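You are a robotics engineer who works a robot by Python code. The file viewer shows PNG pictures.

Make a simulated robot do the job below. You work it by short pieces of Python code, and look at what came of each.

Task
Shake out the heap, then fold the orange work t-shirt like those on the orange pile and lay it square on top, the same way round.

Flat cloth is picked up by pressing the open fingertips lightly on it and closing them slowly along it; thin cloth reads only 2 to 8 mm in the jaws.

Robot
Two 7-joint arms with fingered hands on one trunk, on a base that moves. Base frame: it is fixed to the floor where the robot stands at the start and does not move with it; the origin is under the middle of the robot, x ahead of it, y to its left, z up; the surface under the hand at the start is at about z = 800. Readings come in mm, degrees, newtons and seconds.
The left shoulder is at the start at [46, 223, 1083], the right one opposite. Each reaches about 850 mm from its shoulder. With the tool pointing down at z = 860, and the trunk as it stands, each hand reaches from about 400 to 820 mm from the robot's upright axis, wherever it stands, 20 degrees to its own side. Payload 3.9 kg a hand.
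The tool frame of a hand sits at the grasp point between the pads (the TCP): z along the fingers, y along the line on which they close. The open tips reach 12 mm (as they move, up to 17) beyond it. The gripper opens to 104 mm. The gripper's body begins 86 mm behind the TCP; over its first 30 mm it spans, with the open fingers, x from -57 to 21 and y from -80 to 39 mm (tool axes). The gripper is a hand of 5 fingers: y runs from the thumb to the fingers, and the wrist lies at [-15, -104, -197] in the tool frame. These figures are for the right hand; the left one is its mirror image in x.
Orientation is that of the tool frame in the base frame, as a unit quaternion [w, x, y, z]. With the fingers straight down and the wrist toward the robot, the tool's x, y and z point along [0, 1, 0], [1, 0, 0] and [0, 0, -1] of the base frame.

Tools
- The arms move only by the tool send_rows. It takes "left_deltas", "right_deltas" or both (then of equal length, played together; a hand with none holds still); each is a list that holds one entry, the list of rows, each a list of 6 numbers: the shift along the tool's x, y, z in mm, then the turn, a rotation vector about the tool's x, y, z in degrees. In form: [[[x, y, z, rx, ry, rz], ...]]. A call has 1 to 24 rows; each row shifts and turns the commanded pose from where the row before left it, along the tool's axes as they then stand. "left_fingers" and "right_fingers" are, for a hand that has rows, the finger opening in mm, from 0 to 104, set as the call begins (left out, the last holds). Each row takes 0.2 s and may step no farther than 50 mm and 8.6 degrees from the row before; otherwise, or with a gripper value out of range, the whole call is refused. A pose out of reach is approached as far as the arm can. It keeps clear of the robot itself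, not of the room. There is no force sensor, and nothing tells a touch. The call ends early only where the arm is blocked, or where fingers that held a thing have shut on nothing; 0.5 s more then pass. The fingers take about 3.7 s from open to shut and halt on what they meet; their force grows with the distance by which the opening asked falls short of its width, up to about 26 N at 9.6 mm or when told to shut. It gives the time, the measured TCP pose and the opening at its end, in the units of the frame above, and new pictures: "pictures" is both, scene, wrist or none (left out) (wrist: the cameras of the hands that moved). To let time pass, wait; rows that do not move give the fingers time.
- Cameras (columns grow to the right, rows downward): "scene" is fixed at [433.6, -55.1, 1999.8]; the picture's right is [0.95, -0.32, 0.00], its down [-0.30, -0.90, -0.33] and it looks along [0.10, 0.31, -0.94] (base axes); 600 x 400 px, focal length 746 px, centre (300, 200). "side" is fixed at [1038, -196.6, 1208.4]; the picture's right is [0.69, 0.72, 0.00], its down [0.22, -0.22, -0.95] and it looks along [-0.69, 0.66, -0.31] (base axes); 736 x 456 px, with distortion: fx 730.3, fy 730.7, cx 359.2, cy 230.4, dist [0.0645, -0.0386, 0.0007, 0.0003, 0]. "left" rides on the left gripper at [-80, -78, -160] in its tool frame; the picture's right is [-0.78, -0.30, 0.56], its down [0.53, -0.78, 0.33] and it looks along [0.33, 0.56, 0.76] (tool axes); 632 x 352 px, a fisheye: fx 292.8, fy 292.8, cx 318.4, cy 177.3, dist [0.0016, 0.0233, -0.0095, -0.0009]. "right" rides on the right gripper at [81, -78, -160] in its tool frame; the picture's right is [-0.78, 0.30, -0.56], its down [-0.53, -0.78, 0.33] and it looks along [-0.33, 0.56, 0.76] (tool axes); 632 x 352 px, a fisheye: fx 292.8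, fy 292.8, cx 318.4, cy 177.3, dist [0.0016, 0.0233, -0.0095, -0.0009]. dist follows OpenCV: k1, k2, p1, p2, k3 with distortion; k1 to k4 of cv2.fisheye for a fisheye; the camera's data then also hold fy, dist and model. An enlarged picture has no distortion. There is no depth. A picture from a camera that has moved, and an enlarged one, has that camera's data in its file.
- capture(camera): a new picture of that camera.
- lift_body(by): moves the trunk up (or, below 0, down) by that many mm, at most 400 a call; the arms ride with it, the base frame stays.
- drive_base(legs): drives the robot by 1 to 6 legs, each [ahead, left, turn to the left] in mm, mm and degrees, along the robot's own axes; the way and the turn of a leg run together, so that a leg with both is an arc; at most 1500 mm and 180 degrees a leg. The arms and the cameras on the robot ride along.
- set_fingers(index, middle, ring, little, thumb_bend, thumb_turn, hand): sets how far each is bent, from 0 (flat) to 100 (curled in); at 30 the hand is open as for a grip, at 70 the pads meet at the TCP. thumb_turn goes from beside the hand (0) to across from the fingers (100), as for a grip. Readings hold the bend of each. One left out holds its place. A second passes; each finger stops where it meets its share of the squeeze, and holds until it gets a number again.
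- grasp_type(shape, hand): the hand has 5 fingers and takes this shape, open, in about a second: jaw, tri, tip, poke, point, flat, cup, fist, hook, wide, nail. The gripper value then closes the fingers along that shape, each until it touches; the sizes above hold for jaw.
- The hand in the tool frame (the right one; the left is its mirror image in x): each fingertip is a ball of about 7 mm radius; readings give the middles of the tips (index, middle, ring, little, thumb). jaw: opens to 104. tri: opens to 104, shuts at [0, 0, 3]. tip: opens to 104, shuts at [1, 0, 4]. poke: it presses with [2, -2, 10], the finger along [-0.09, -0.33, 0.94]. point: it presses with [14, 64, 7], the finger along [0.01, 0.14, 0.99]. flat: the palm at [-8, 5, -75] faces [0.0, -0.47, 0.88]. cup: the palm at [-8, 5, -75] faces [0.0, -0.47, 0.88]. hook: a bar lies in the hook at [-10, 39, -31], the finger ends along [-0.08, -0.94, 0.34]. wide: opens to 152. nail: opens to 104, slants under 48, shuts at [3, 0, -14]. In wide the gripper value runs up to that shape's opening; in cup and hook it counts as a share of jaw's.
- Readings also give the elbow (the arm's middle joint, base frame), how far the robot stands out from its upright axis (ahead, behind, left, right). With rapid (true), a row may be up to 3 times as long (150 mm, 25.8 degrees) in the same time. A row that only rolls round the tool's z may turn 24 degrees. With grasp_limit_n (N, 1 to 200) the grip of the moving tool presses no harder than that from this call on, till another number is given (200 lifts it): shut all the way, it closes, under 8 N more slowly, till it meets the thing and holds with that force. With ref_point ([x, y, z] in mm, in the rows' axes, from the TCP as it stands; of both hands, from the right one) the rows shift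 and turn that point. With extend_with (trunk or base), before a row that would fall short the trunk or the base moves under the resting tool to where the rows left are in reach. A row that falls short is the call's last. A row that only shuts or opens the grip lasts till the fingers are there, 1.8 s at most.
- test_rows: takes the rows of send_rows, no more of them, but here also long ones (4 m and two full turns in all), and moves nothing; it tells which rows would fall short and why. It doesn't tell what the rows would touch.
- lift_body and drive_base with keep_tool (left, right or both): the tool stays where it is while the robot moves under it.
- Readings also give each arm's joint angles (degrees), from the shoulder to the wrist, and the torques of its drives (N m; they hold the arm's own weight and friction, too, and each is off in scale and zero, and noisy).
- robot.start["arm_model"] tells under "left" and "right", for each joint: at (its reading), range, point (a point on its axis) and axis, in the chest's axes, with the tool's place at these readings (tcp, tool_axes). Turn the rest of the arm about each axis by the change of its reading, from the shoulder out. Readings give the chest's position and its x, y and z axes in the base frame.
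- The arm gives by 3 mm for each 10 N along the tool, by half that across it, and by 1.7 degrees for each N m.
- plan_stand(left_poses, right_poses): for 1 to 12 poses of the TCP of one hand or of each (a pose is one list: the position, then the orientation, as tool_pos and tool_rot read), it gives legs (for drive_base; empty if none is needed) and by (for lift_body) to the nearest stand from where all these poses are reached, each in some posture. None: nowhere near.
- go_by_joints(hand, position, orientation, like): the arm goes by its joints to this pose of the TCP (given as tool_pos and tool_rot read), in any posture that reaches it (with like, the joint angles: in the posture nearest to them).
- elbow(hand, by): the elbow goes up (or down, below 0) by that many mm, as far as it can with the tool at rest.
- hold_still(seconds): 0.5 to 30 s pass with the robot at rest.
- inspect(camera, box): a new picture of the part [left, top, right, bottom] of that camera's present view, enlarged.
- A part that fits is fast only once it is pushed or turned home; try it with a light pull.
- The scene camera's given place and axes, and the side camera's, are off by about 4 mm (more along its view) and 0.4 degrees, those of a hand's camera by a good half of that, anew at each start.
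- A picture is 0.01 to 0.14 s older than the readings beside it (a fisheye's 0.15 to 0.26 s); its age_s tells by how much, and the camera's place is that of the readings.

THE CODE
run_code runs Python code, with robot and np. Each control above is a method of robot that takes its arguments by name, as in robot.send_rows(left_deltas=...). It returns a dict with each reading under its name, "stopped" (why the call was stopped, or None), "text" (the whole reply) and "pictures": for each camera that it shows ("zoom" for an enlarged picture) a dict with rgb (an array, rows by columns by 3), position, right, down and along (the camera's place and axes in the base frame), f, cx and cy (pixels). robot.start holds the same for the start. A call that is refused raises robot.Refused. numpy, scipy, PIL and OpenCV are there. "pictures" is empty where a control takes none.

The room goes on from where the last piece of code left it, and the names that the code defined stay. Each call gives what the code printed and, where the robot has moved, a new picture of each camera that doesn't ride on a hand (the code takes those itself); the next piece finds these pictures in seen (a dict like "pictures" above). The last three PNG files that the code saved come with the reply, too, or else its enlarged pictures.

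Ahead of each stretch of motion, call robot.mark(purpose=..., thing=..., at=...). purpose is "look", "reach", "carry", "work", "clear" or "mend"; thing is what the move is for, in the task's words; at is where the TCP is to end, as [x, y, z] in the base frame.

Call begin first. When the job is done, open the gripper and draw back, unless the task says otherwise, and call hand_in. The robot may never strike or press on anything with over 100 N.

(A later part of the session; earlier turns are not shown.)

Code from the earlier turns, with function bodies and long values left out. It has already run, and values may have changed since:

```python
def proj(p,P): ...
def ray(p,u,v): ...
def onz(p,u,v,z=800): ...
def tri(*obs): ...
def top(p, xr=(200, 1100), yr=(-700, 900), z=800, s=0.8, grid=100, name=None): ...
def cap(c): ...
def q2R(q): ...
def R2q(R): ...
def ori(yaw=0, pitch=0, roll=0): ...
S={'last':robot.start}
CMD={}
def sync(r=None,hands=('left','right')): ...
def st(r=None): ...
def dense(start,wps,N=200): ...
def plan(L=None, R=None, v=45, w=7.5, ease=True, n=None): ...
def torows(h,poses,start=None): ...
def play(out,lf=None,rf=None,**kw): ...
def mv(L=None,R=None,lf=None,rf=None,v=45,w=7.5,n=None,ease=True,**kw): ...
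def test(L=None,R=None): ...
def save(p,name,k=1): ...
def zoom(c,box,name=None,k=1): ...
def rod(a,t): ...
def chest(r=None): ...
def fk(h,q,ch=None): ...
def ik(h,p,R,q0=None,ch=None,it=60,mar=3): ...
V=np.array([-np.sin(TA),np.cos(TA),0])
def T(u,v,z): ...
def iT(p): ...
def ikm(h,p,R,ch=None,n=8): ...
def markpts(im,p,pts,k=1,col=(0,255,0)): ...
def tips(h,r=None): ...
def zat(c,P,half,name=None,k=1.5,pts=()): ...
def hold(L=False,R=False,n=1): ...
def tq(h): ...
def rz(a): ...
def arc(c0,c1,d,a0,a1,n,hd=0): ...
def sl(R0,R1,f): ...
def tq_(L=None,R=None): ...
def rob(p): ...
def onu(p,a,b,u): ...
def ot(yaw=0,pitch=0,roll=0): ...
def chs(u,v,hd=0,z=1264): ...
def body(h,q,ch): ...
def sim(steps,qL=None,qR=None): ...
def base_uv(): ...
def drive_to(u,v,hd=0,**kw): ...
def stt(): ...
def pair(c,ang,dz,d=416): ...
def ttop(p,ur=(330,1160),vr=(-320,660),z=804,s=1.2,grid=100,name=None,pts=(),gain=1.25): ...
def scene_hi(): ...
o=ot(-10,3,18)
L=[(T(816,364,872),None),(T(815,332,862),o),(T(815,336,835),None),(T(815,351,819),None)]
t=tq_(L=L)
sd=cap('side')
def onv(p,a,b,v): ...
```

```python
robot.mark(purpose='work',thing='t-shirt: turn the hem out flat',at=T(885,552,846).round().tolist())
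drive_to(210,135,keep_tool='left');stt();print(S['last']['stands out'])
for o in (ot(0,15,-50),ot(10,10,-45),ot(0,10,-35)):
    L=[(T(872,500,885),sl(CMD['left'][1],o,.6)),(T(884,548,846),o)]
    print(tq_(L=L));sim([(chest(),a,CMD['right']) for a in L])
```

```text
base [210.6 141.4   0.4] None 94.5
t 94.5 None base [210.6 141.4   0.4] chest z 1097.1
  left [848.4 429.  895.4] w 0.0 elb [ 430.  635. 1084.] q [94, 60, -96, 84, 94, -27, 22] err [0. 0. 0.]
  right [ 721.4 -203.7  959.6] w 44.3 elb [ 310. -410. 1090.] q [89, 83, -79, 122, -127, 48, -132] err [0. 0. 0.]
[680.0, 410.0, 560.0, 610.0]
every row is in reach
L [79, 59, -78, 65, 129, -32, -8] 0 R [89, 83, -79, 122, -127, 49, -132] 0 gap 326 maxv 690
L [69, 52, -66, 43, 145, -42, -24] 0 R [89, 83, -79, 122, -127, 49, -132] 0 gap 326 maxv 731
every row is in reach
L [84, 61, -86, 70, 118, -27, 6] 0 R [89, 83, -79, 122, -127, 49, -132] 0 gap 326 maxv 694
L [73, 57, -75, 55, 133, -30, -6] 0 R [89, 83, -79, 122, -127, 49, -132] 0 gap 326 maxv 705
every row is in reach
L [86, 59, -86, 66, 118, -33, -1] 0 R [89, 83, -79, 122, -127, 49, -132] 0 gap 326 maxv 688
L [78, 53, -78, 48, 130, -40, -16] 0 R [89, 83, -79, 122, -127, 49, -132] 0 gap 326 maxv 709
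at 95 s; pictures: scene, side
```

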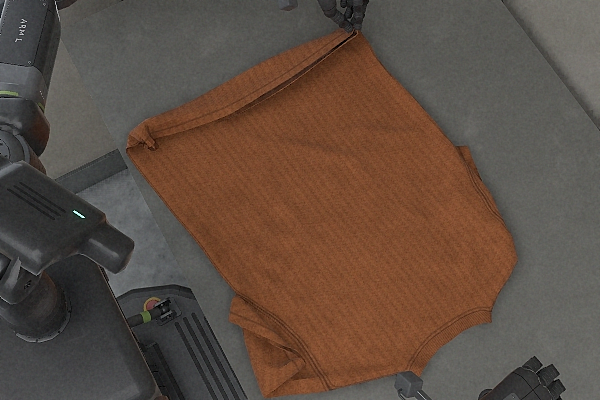

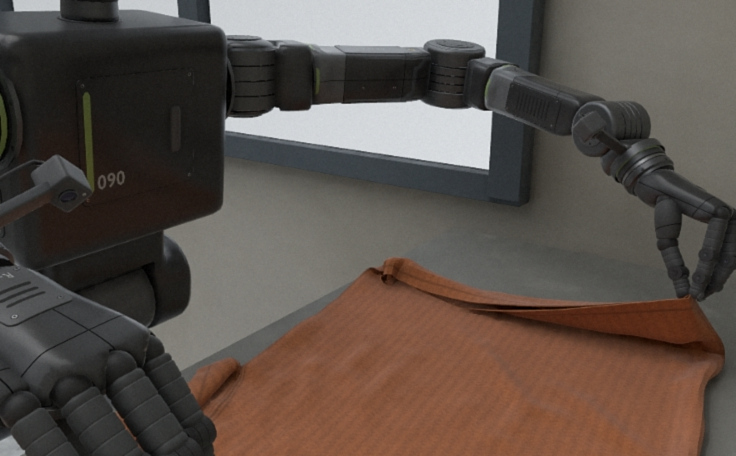

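```python
o=ot(8,10,-40)
L=[(T(870,495,890),sl(CMD['left'][1],o,.6)),(T(884,545,842),o)]
mv(L=L,v=25);stt()
ttop(scene_hi(),name='a.png');save(cap('left'),'b.png',2)
```

```text
t 96.5 None base [210.6 141.5   0.4] chest z 1097.1
  left [884.1 544.6 841.8] w 0.0 elb [ 433.  625. 1026.] q [75, 57, -77, 57, 126, -30, -3] err [ 0.1 -0.4 -0.2]
  right [ 721.4 -203.5  959.5] w 44.3 elb [ 310. -410. 1090.] q [89, 84, -79, 122, -127, 48, -132] err [ 0.   0.2 -0.1]
at 97 s; pictures: scene, side, a.png, b.png
```

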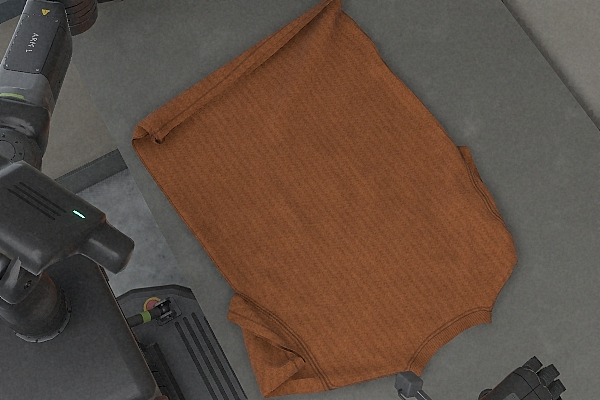

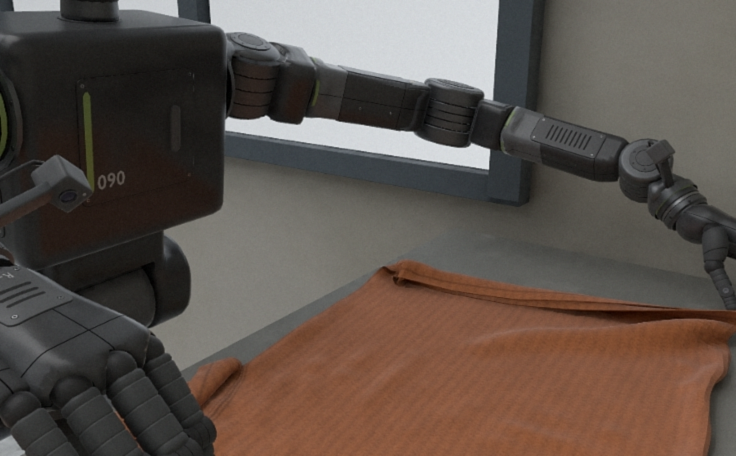

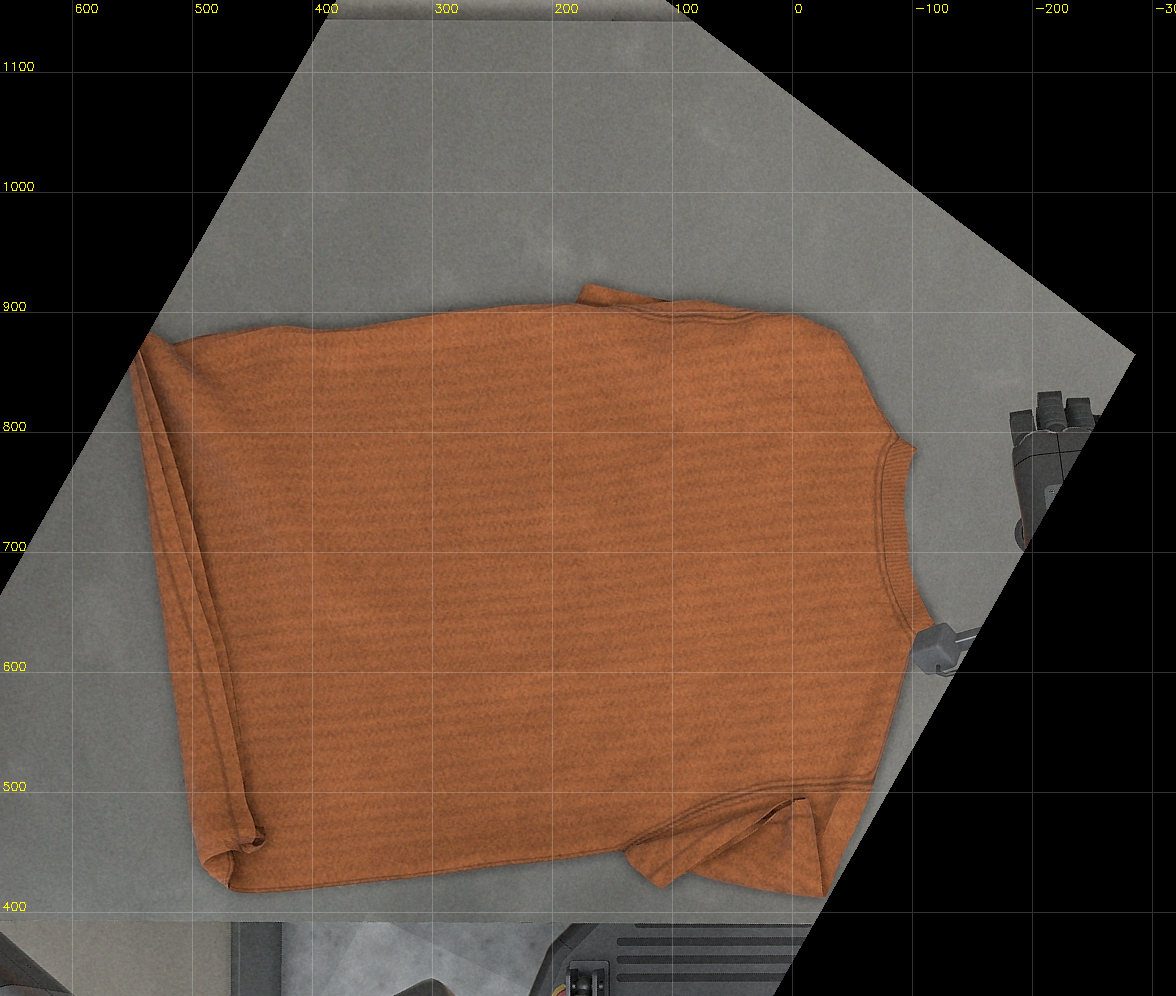

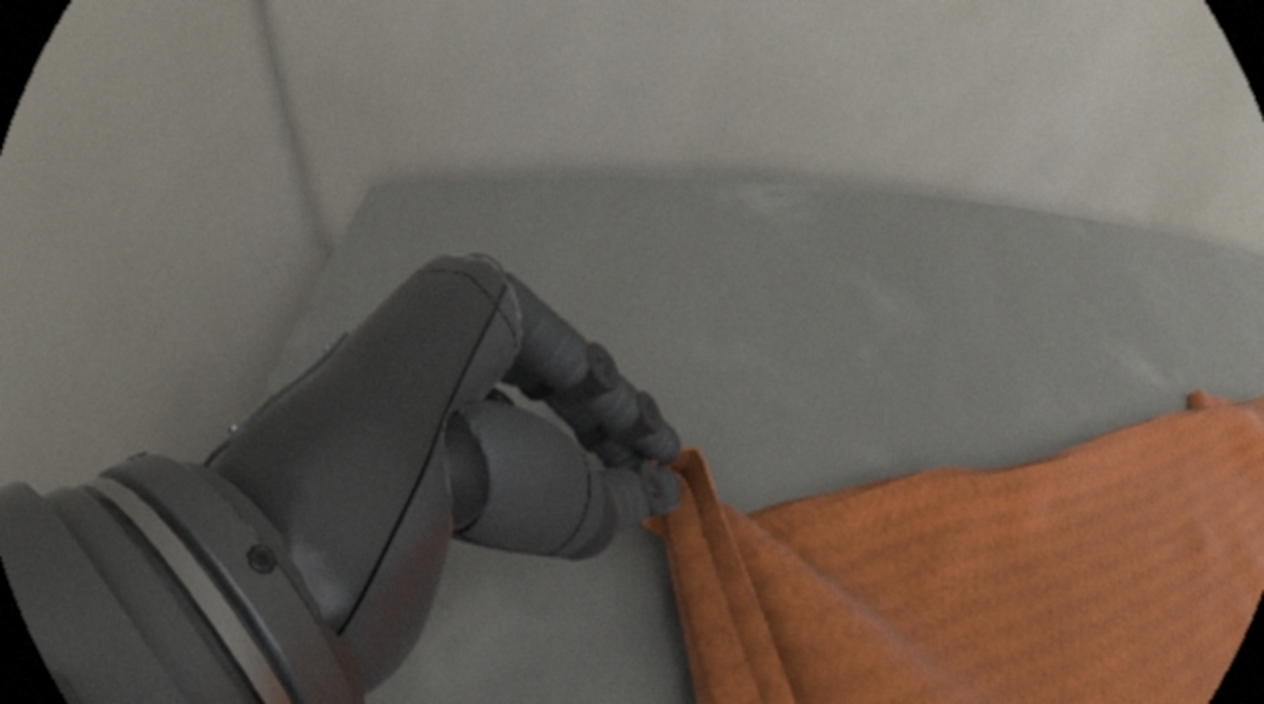

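```python
L=[(T(880,592,838),ot(12,12,-45))]
t=tq_(L=L);print(t)
if t.startswith('every'):
    mv(L=L,v=20);stt()
    ttop(scene_hi(),name='a.png');zat('left',CMD['left'][0],110,'b.png')
```

```text
every row is in reach
t 98.6 None base [210.6 141.5   0.4] chest z 1097.9
  left [880.3 591.4 838.3] w 0.0 elb [ 423.  628. 1015.] q [70, 58, -71, 52, 136, -30, -10] err [ 0.4 -0.5  0.3]
  right [ 721.5 -203.4  959.4] w 44.3 elb [ 310. -410. 1090.] q [89, 83, -79, 122, -127, 48, -132] err [ 0.1  0.3 -0.2]
at 99 s; pictures: scene, side, a.png, b.png
```

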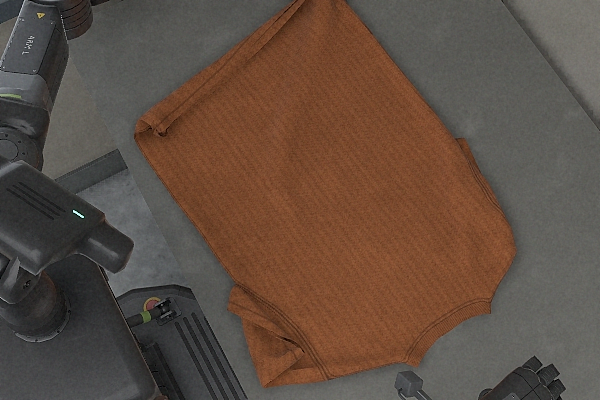

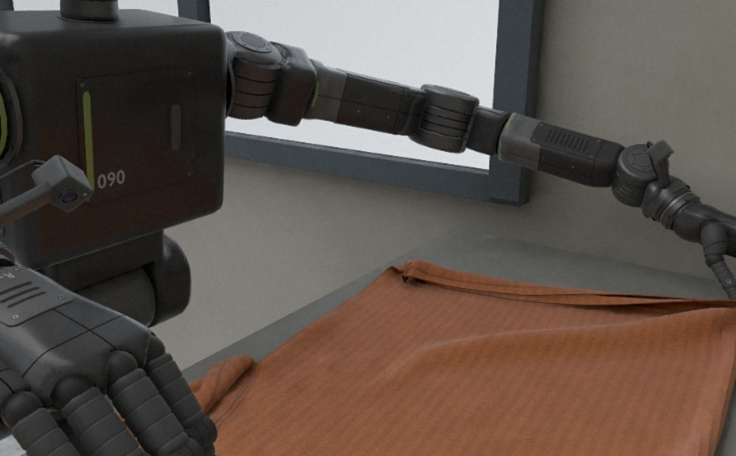

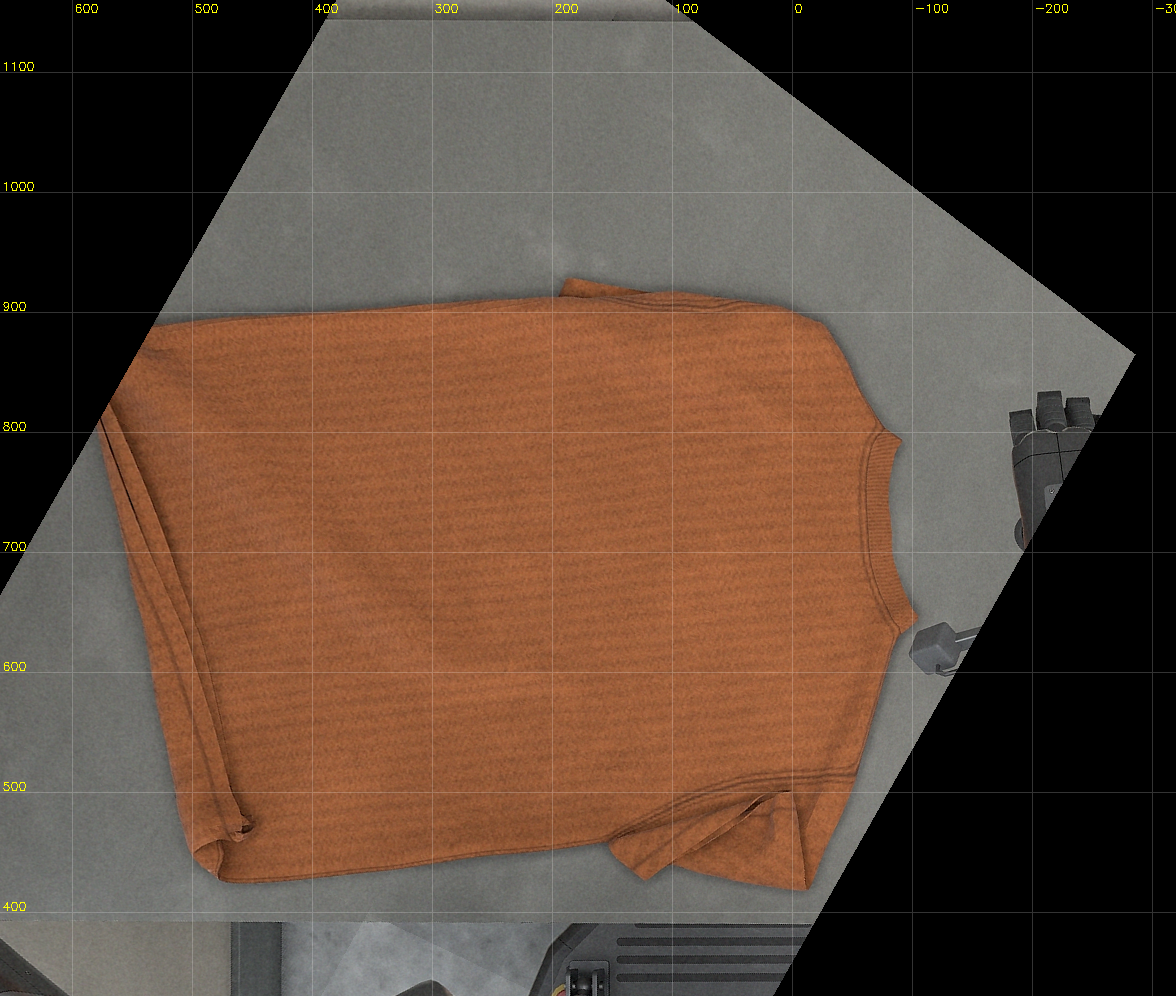

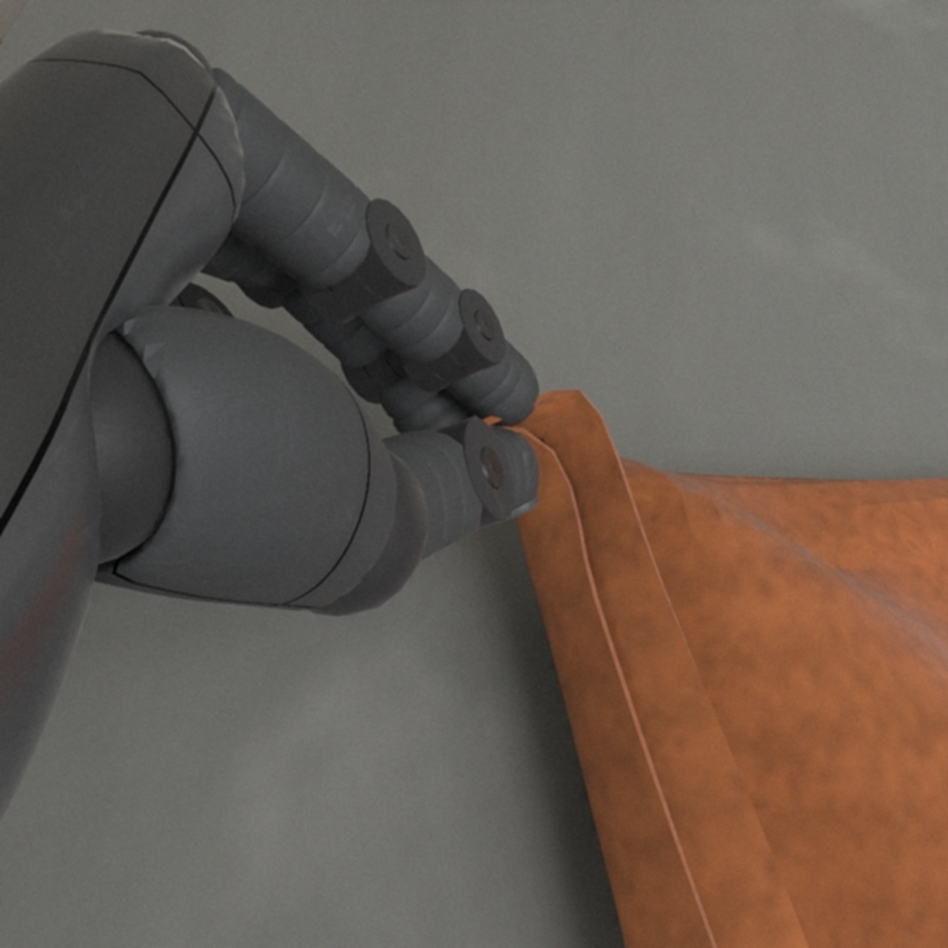

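```python
def release(h,w=30):
    hs=[h] if isinstance(h,str) else h
    r=robot.send_rows(**{x+'_deltas':[[[0]*6]] for x in hs},**{x+'_fingers':w for x in hs});S['last']=r;return r
def go(L=None,R=None,**kw):
    t=tq_(L=L,R=R)
    if not t.startswith('every'): print('NOT MOVED',t);raise RuntimeError(t)
    t0=S['last']['t'];c0=dict(CMD);r=mv(L=L,R=R,**kw)
    if r['stopped'] and 'left the tool' in r['stopped'] and 'row 1 ' in r['stopped']:
        print('(again after release stop)');r=mv(L=L,R=R,**kw)
    return r
_play=play
def play(out,lf=None,rf=None,**kw):
    n=len(next(iter(out.values())))
    for i in range(0,n,24):
        a={h+'_deltas':[torows(h,o[i:i+24])] for h,o in out.items()}
        if i==0:
            if lf is not None:a['left_fingers']=lf
            if rf is not None:a['right_fingers']=rf
        r=robot.send_rows(**a,**kw);S['last']=r
        for h,o in out.items(): CMD[h]=o[min(i+23,n-1)]
        bad=r['stopped'] or any(np.linalg.norm(np.array(r[h+'_tool_pos'])-CMD[h][0])>15 for h in out)
        if bad:
            print('!!',r['stopped'],'|',r['text'].split('\n')[-1][:300]); sync(r,tuple(out)); return r
    return r
robot.mark(purpose='clear',thing='t-shirt: far hem corner',at=T(800,580,930).round().tolist())
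release('left',32)
zat('left',CMD['left'][0],110,'c.png')
go(L=[(T(880,612,880),None),(T(800,580,950),ot(20,5,-10))],v=[25,40]);stt()
PL=cap('left');ttop([PL]+scene_hi(),vr=(-200,760),name='a.png');zat('left',T(800,560,805),130,'b.png')
```

```text
t 102.0 None base [210.6 141.5   0.4] chest z 1096.1
  left [800.  579.5 951. ] w 31.7 elb [ 377.  662. 1116.] q [109, 70, -98, 90, 71, -56, 50] err [ 0.1 -0.5  1. ]
  right [ 721.3 -203.5  959.4] w 44.3 elb [ 310. -410. 1089.] q [89, 84, -78, 122, -127, 48, -133] err [-0.1  0.2 -0.2]
at 102 s; pictures: scene, side, c.png, a.png, b.png
```

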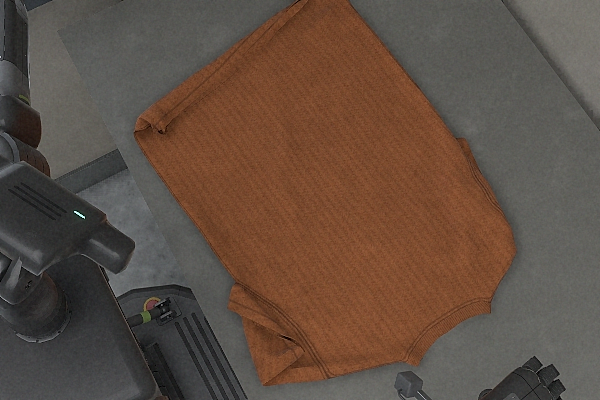

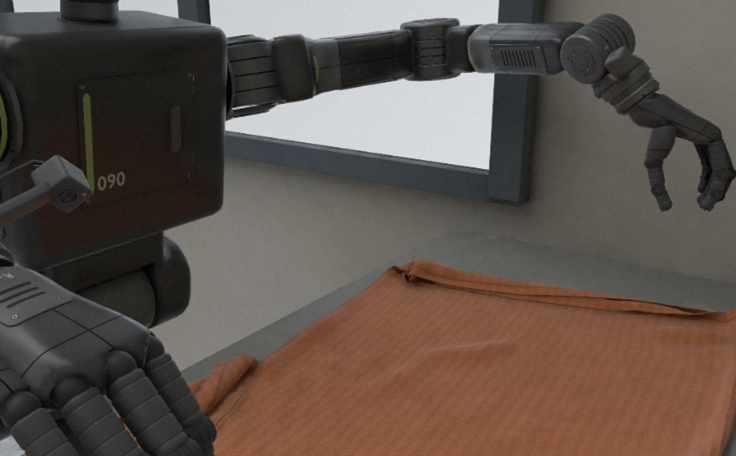

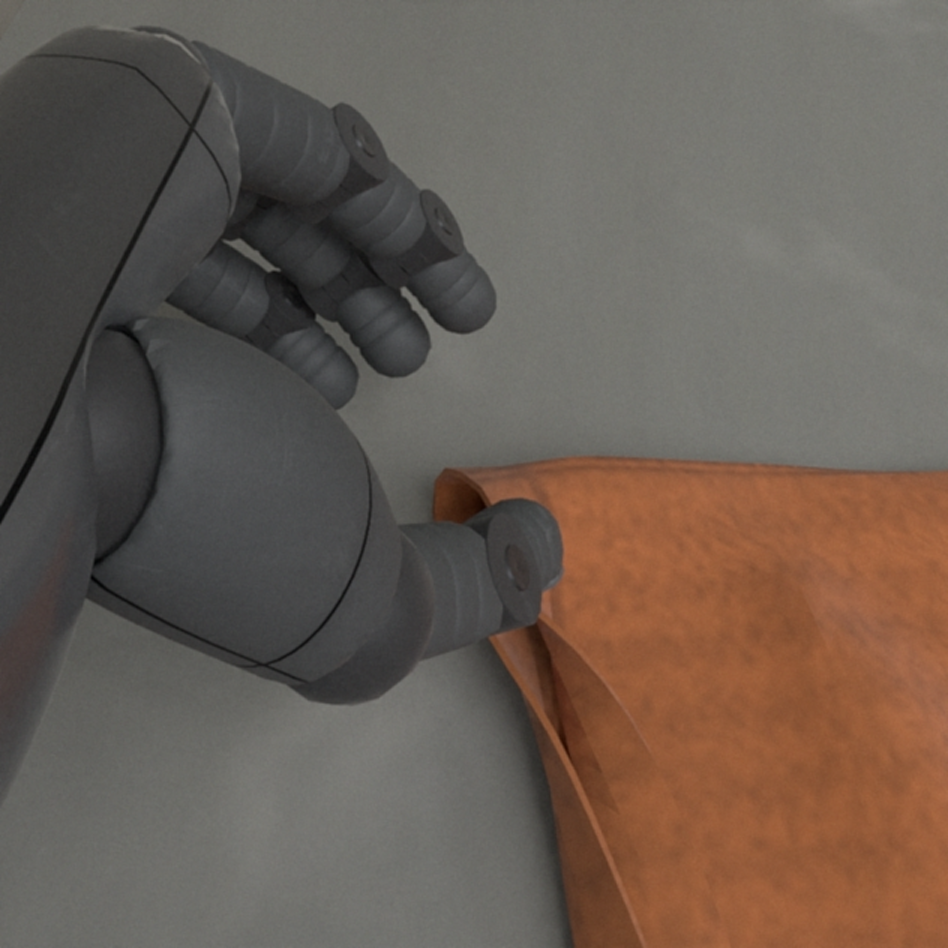

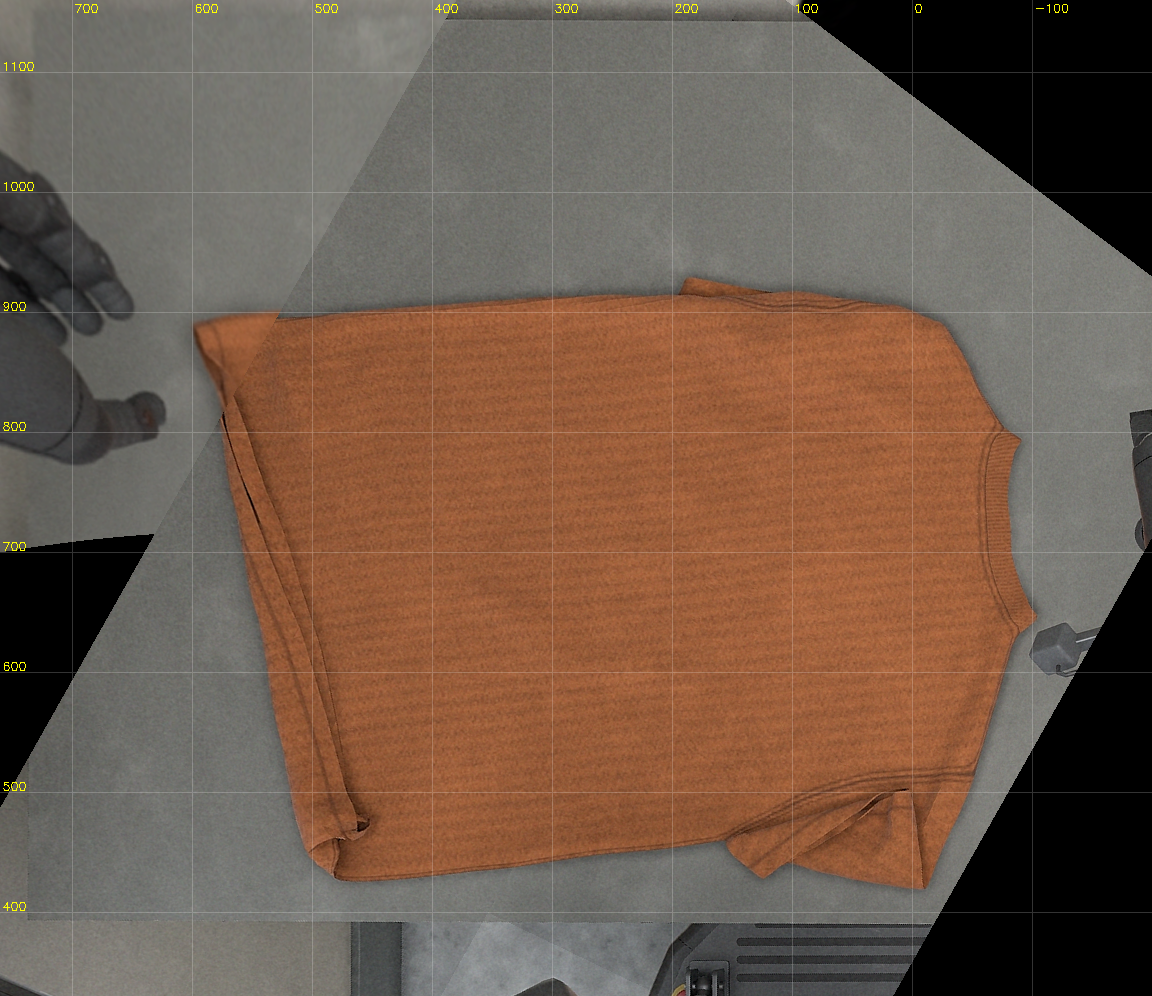

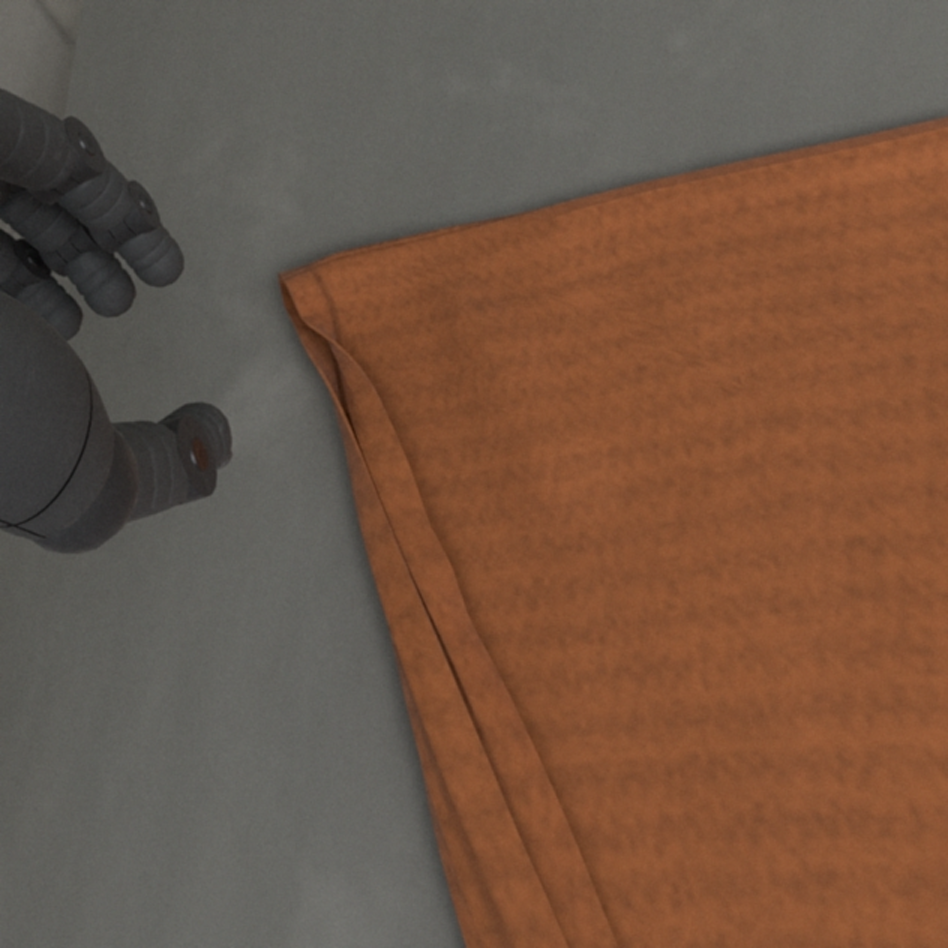

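```python
robot.mark(purpose='reach',thing='t-shirt: tucked far sleeve',at=T(930,170,900).round().tolist())
for o in (ot(60,10,0),ot(75,5,0),ot(75,15,-10),ot(45,10,0),ot(0,10,0)):
    print(tq_(R=[(T(930,170,900),o),(T(928,172,812),o)]))
zat('scene',T(915,130,805),45,'a.png',k=2)
zoom('side',[600,380,736,456],'b.png',1.5)
```

```text
right hand would fall short: row 1, 2 (row 1: joint 7 at its end (1 is at the shoulder); short by 144.0 mm and 19.0 degrees; the last pose is in reach
right hand would fall short: row 1, 2 (row 1: joint 7 at its end (1 is at the shoulder); short by 219.0 mm and 36.0 degrees; the last pose is in reach
right hand would fall short: row 1, 2 (row 1: joint 3, 5 at its end (1 is at the shoulder); short by 5.0 mm and 1.0 degrees; the last pose is in reach
right hand would fall short: row 1, 2 (row 1: joint 7 at its end (1 is at the shoulder); short by 62.0 mm and 6.0 degrees; another posture of the arm 
every row is in reach
at 102 s; pictures: scene, side, a.png, b.png
```

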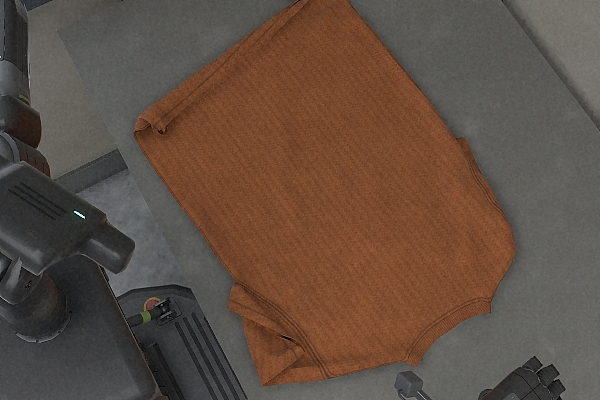

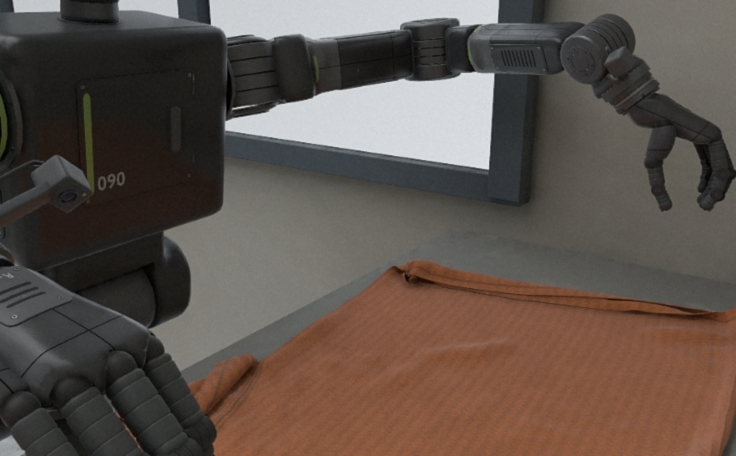

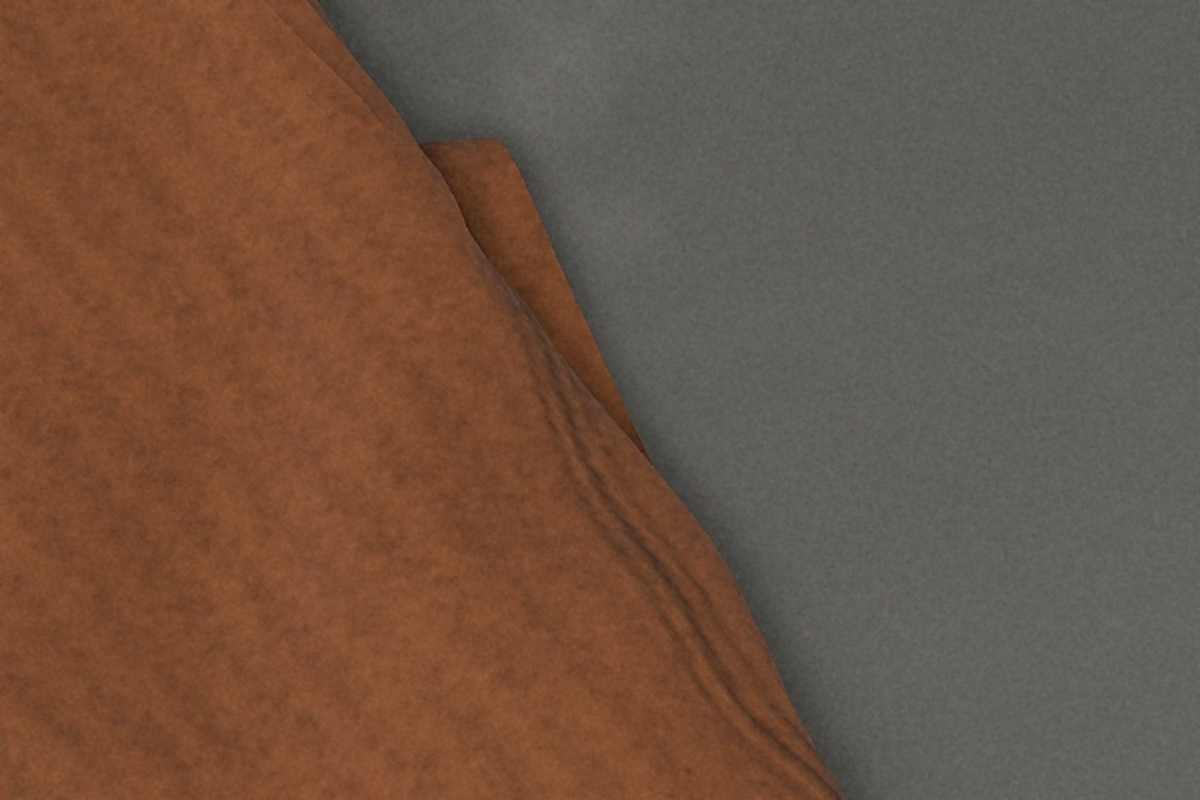

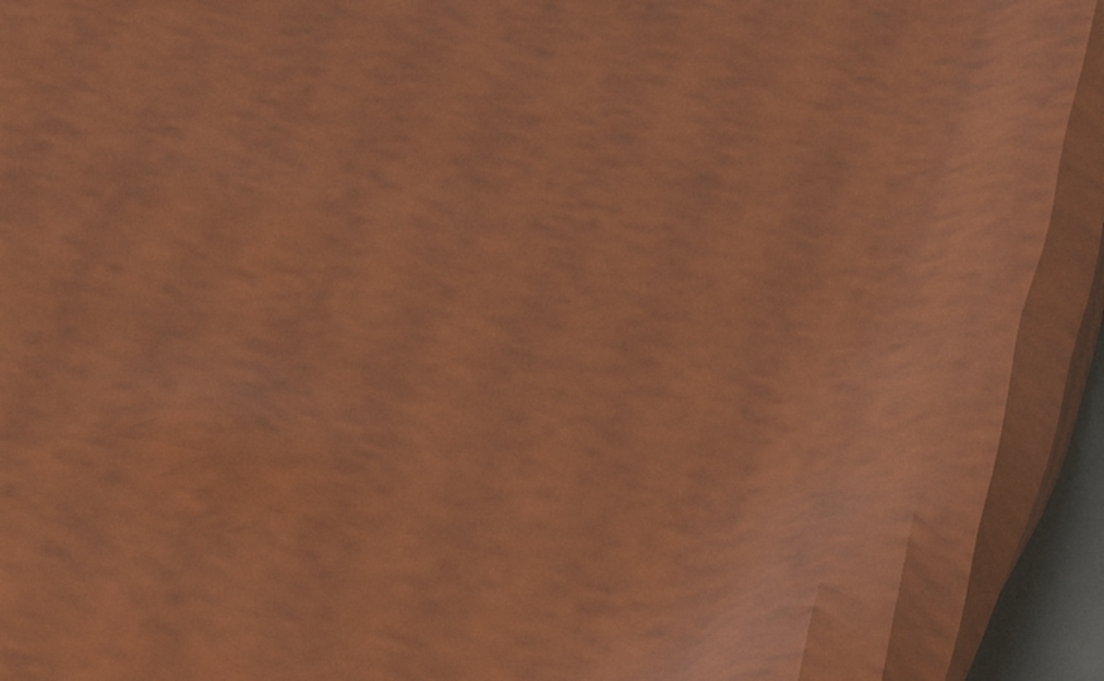

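```python
o=ot(5,8,0)
go(R=[(T(945,165,865),o)],rf=30);stt()
tp=tips('right');print([iT(t) for t in tp])
Z=zat('right',T(920,150,805),90,'a.png')
ttop(Z,ur=(860,980),vr=(60,220),z=805,s=6,grid=20,name='b.png');
```

```text
t 105.4 None base [210.6 141.5   0.4] chest z 1097.0
  left [800.5 579.7 950.4] w 31.7 elb [ 376.  662. 1117.] q [109, 70, -98, 90, 71, -56, 50] err [ 0.6 -0.2  0.4]
  right [945.6 164.3 864.4] w 29.9 elb [ 576.  -51. 1056.] q [90, -3, -83, 40, -132, 55, -132] err [ 0.7 -0.6 -0.6]
[array([967.6, 172.1, 864.3]), array([968.6, 155.2, 863.4]), array([970.3, 138.9, 868.1]), array([972. , 123.5, 879.9]), array([923.4, 162.9, 857.7])]
at 105 s; pictures: scene, side, a.png, b.png
```

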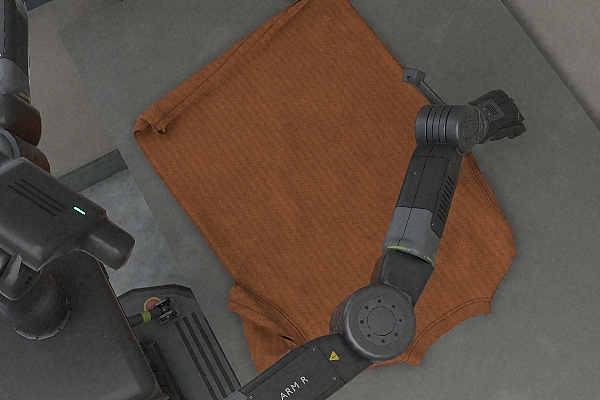

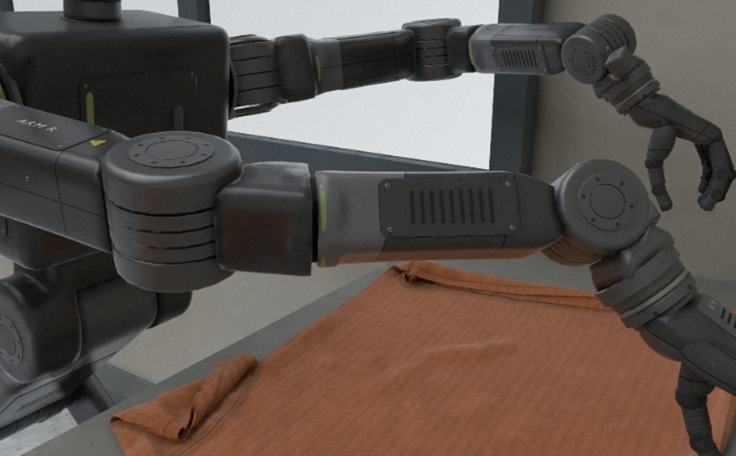

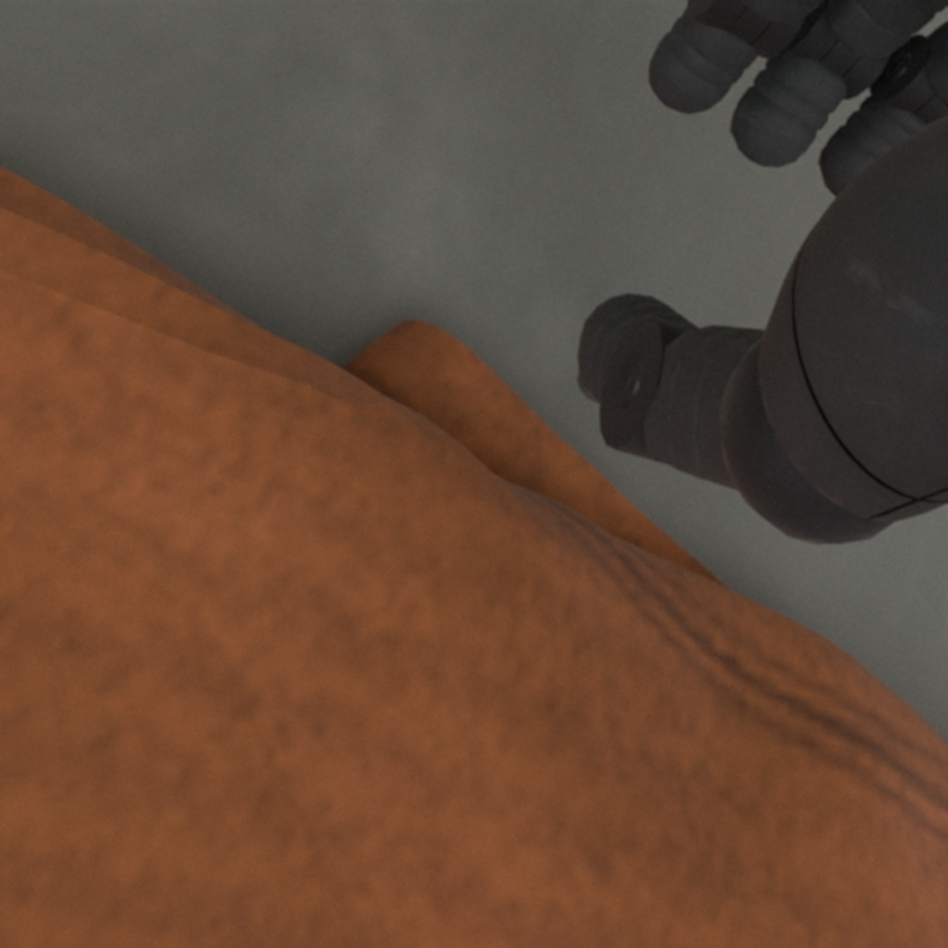

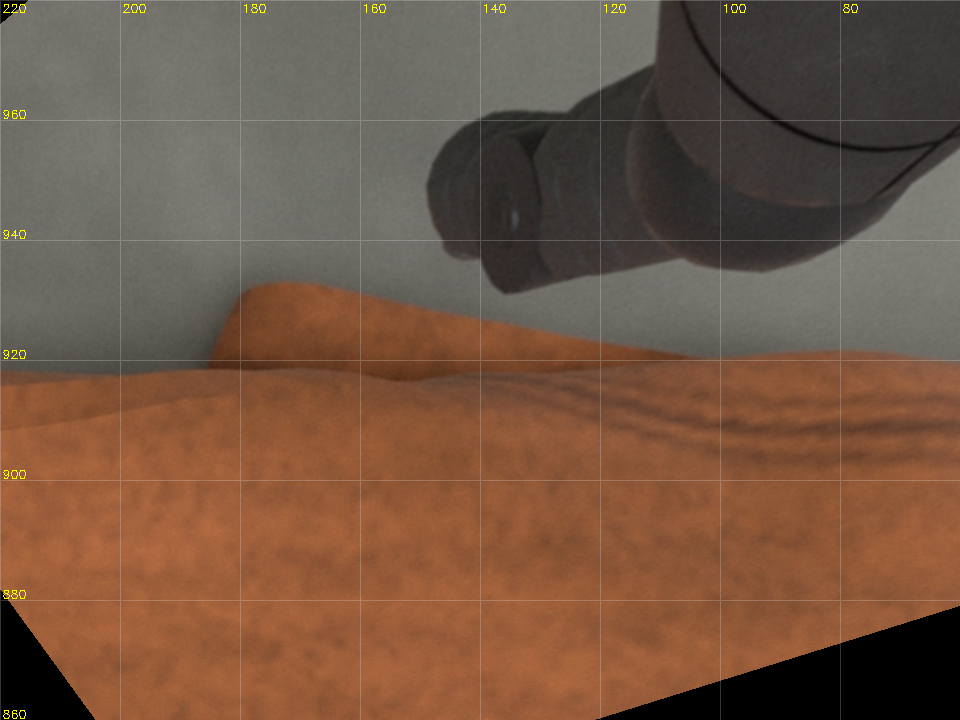

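```python
def bytip(h,i,P,o): return (np.array(P)-o.apply(np.array(S['last'][h+'_fingertips'][i])),o)
wp=[bytip('right',4,T(922,163,830),ot(5,10)),bytip('right',4,T(918,162,808),ot(5,10))]
wp2=[bytip('right',4,T(978,196,808),ot(8,22))]
print(tq_(R=wp+wp2))
q0=tq('right')
robot.mark(purpose='work',thing='t-shirt: slide the far sleeve out',at=wp2[0][0].round().tolist())
go(R=wp,v=[20,10]);print(tq('right')-q0,iT(tips('right')[4]));zat('right',T(920,150,805),90,'a.png')
```

```text
right hand would fall short: row 3 (row 3: the arm is stretched; short by 15.0 mm and 3.0 degrees; the last pose is in reach with the trunk moved by -
[-2.04 -0.53 -0.55 -0.96  0.27  0.29 -0.13] [919.2 160.3 809.5]
at 107 s; pictures: scene, side, a.png
```

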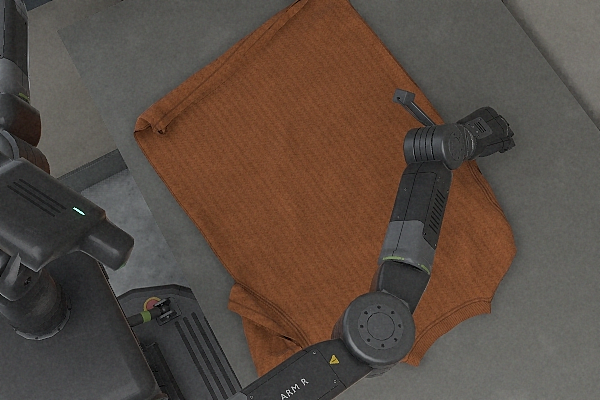

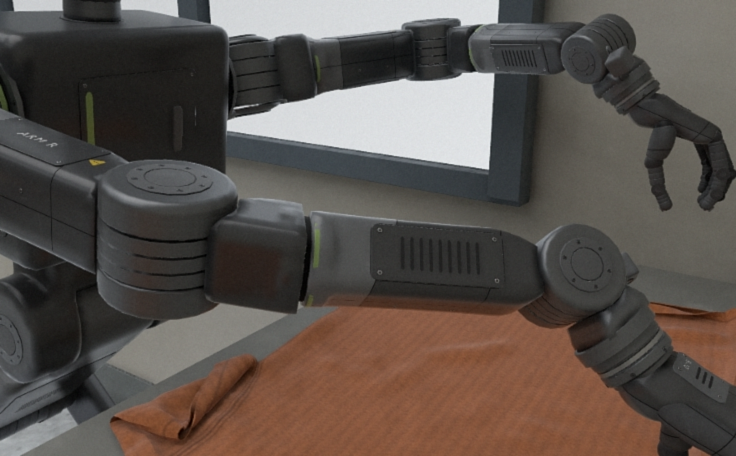

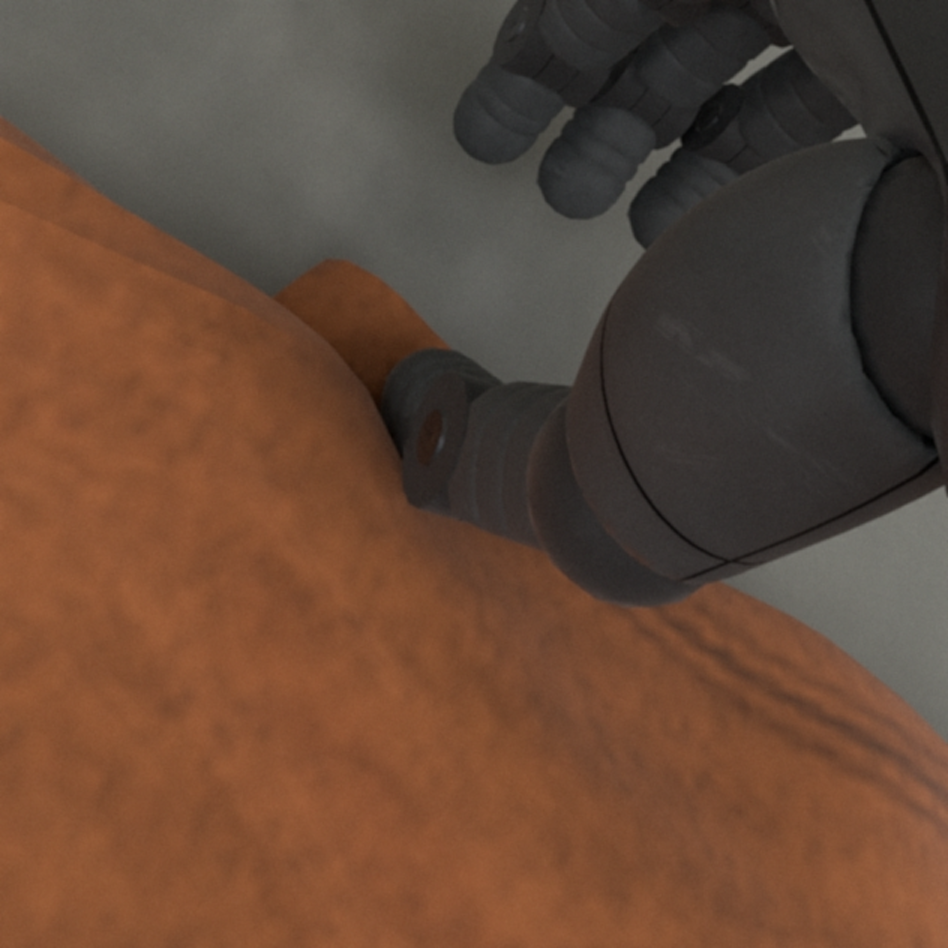

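```python
for o in (ot(15,30),ot(18,36)):
    wp2=[bytip('right',4,T(918+60*f,162+30*f,808),sl(ot(5,10),o,f)) for f in (.25,.5,.75,1)]
    t=tq_(R=wp2);print(t)
    if t.startswith('every'):break
go(R=wp2,v=12,w=4);print(tq('right')-q0,iT(tips('right')[4]));zat('right',T(960,150,805),110,'a.png');ttop(scene_hi(),vr=(-200,760),name='b.png');
```

```text
every row is in reach
[-2.8  -1.01 -2.61 -1.57  0.3   0.36 -0.11] [977.9 190.1 809.5]
at 109 s; pictures: scene, side, a.png, b.png
```

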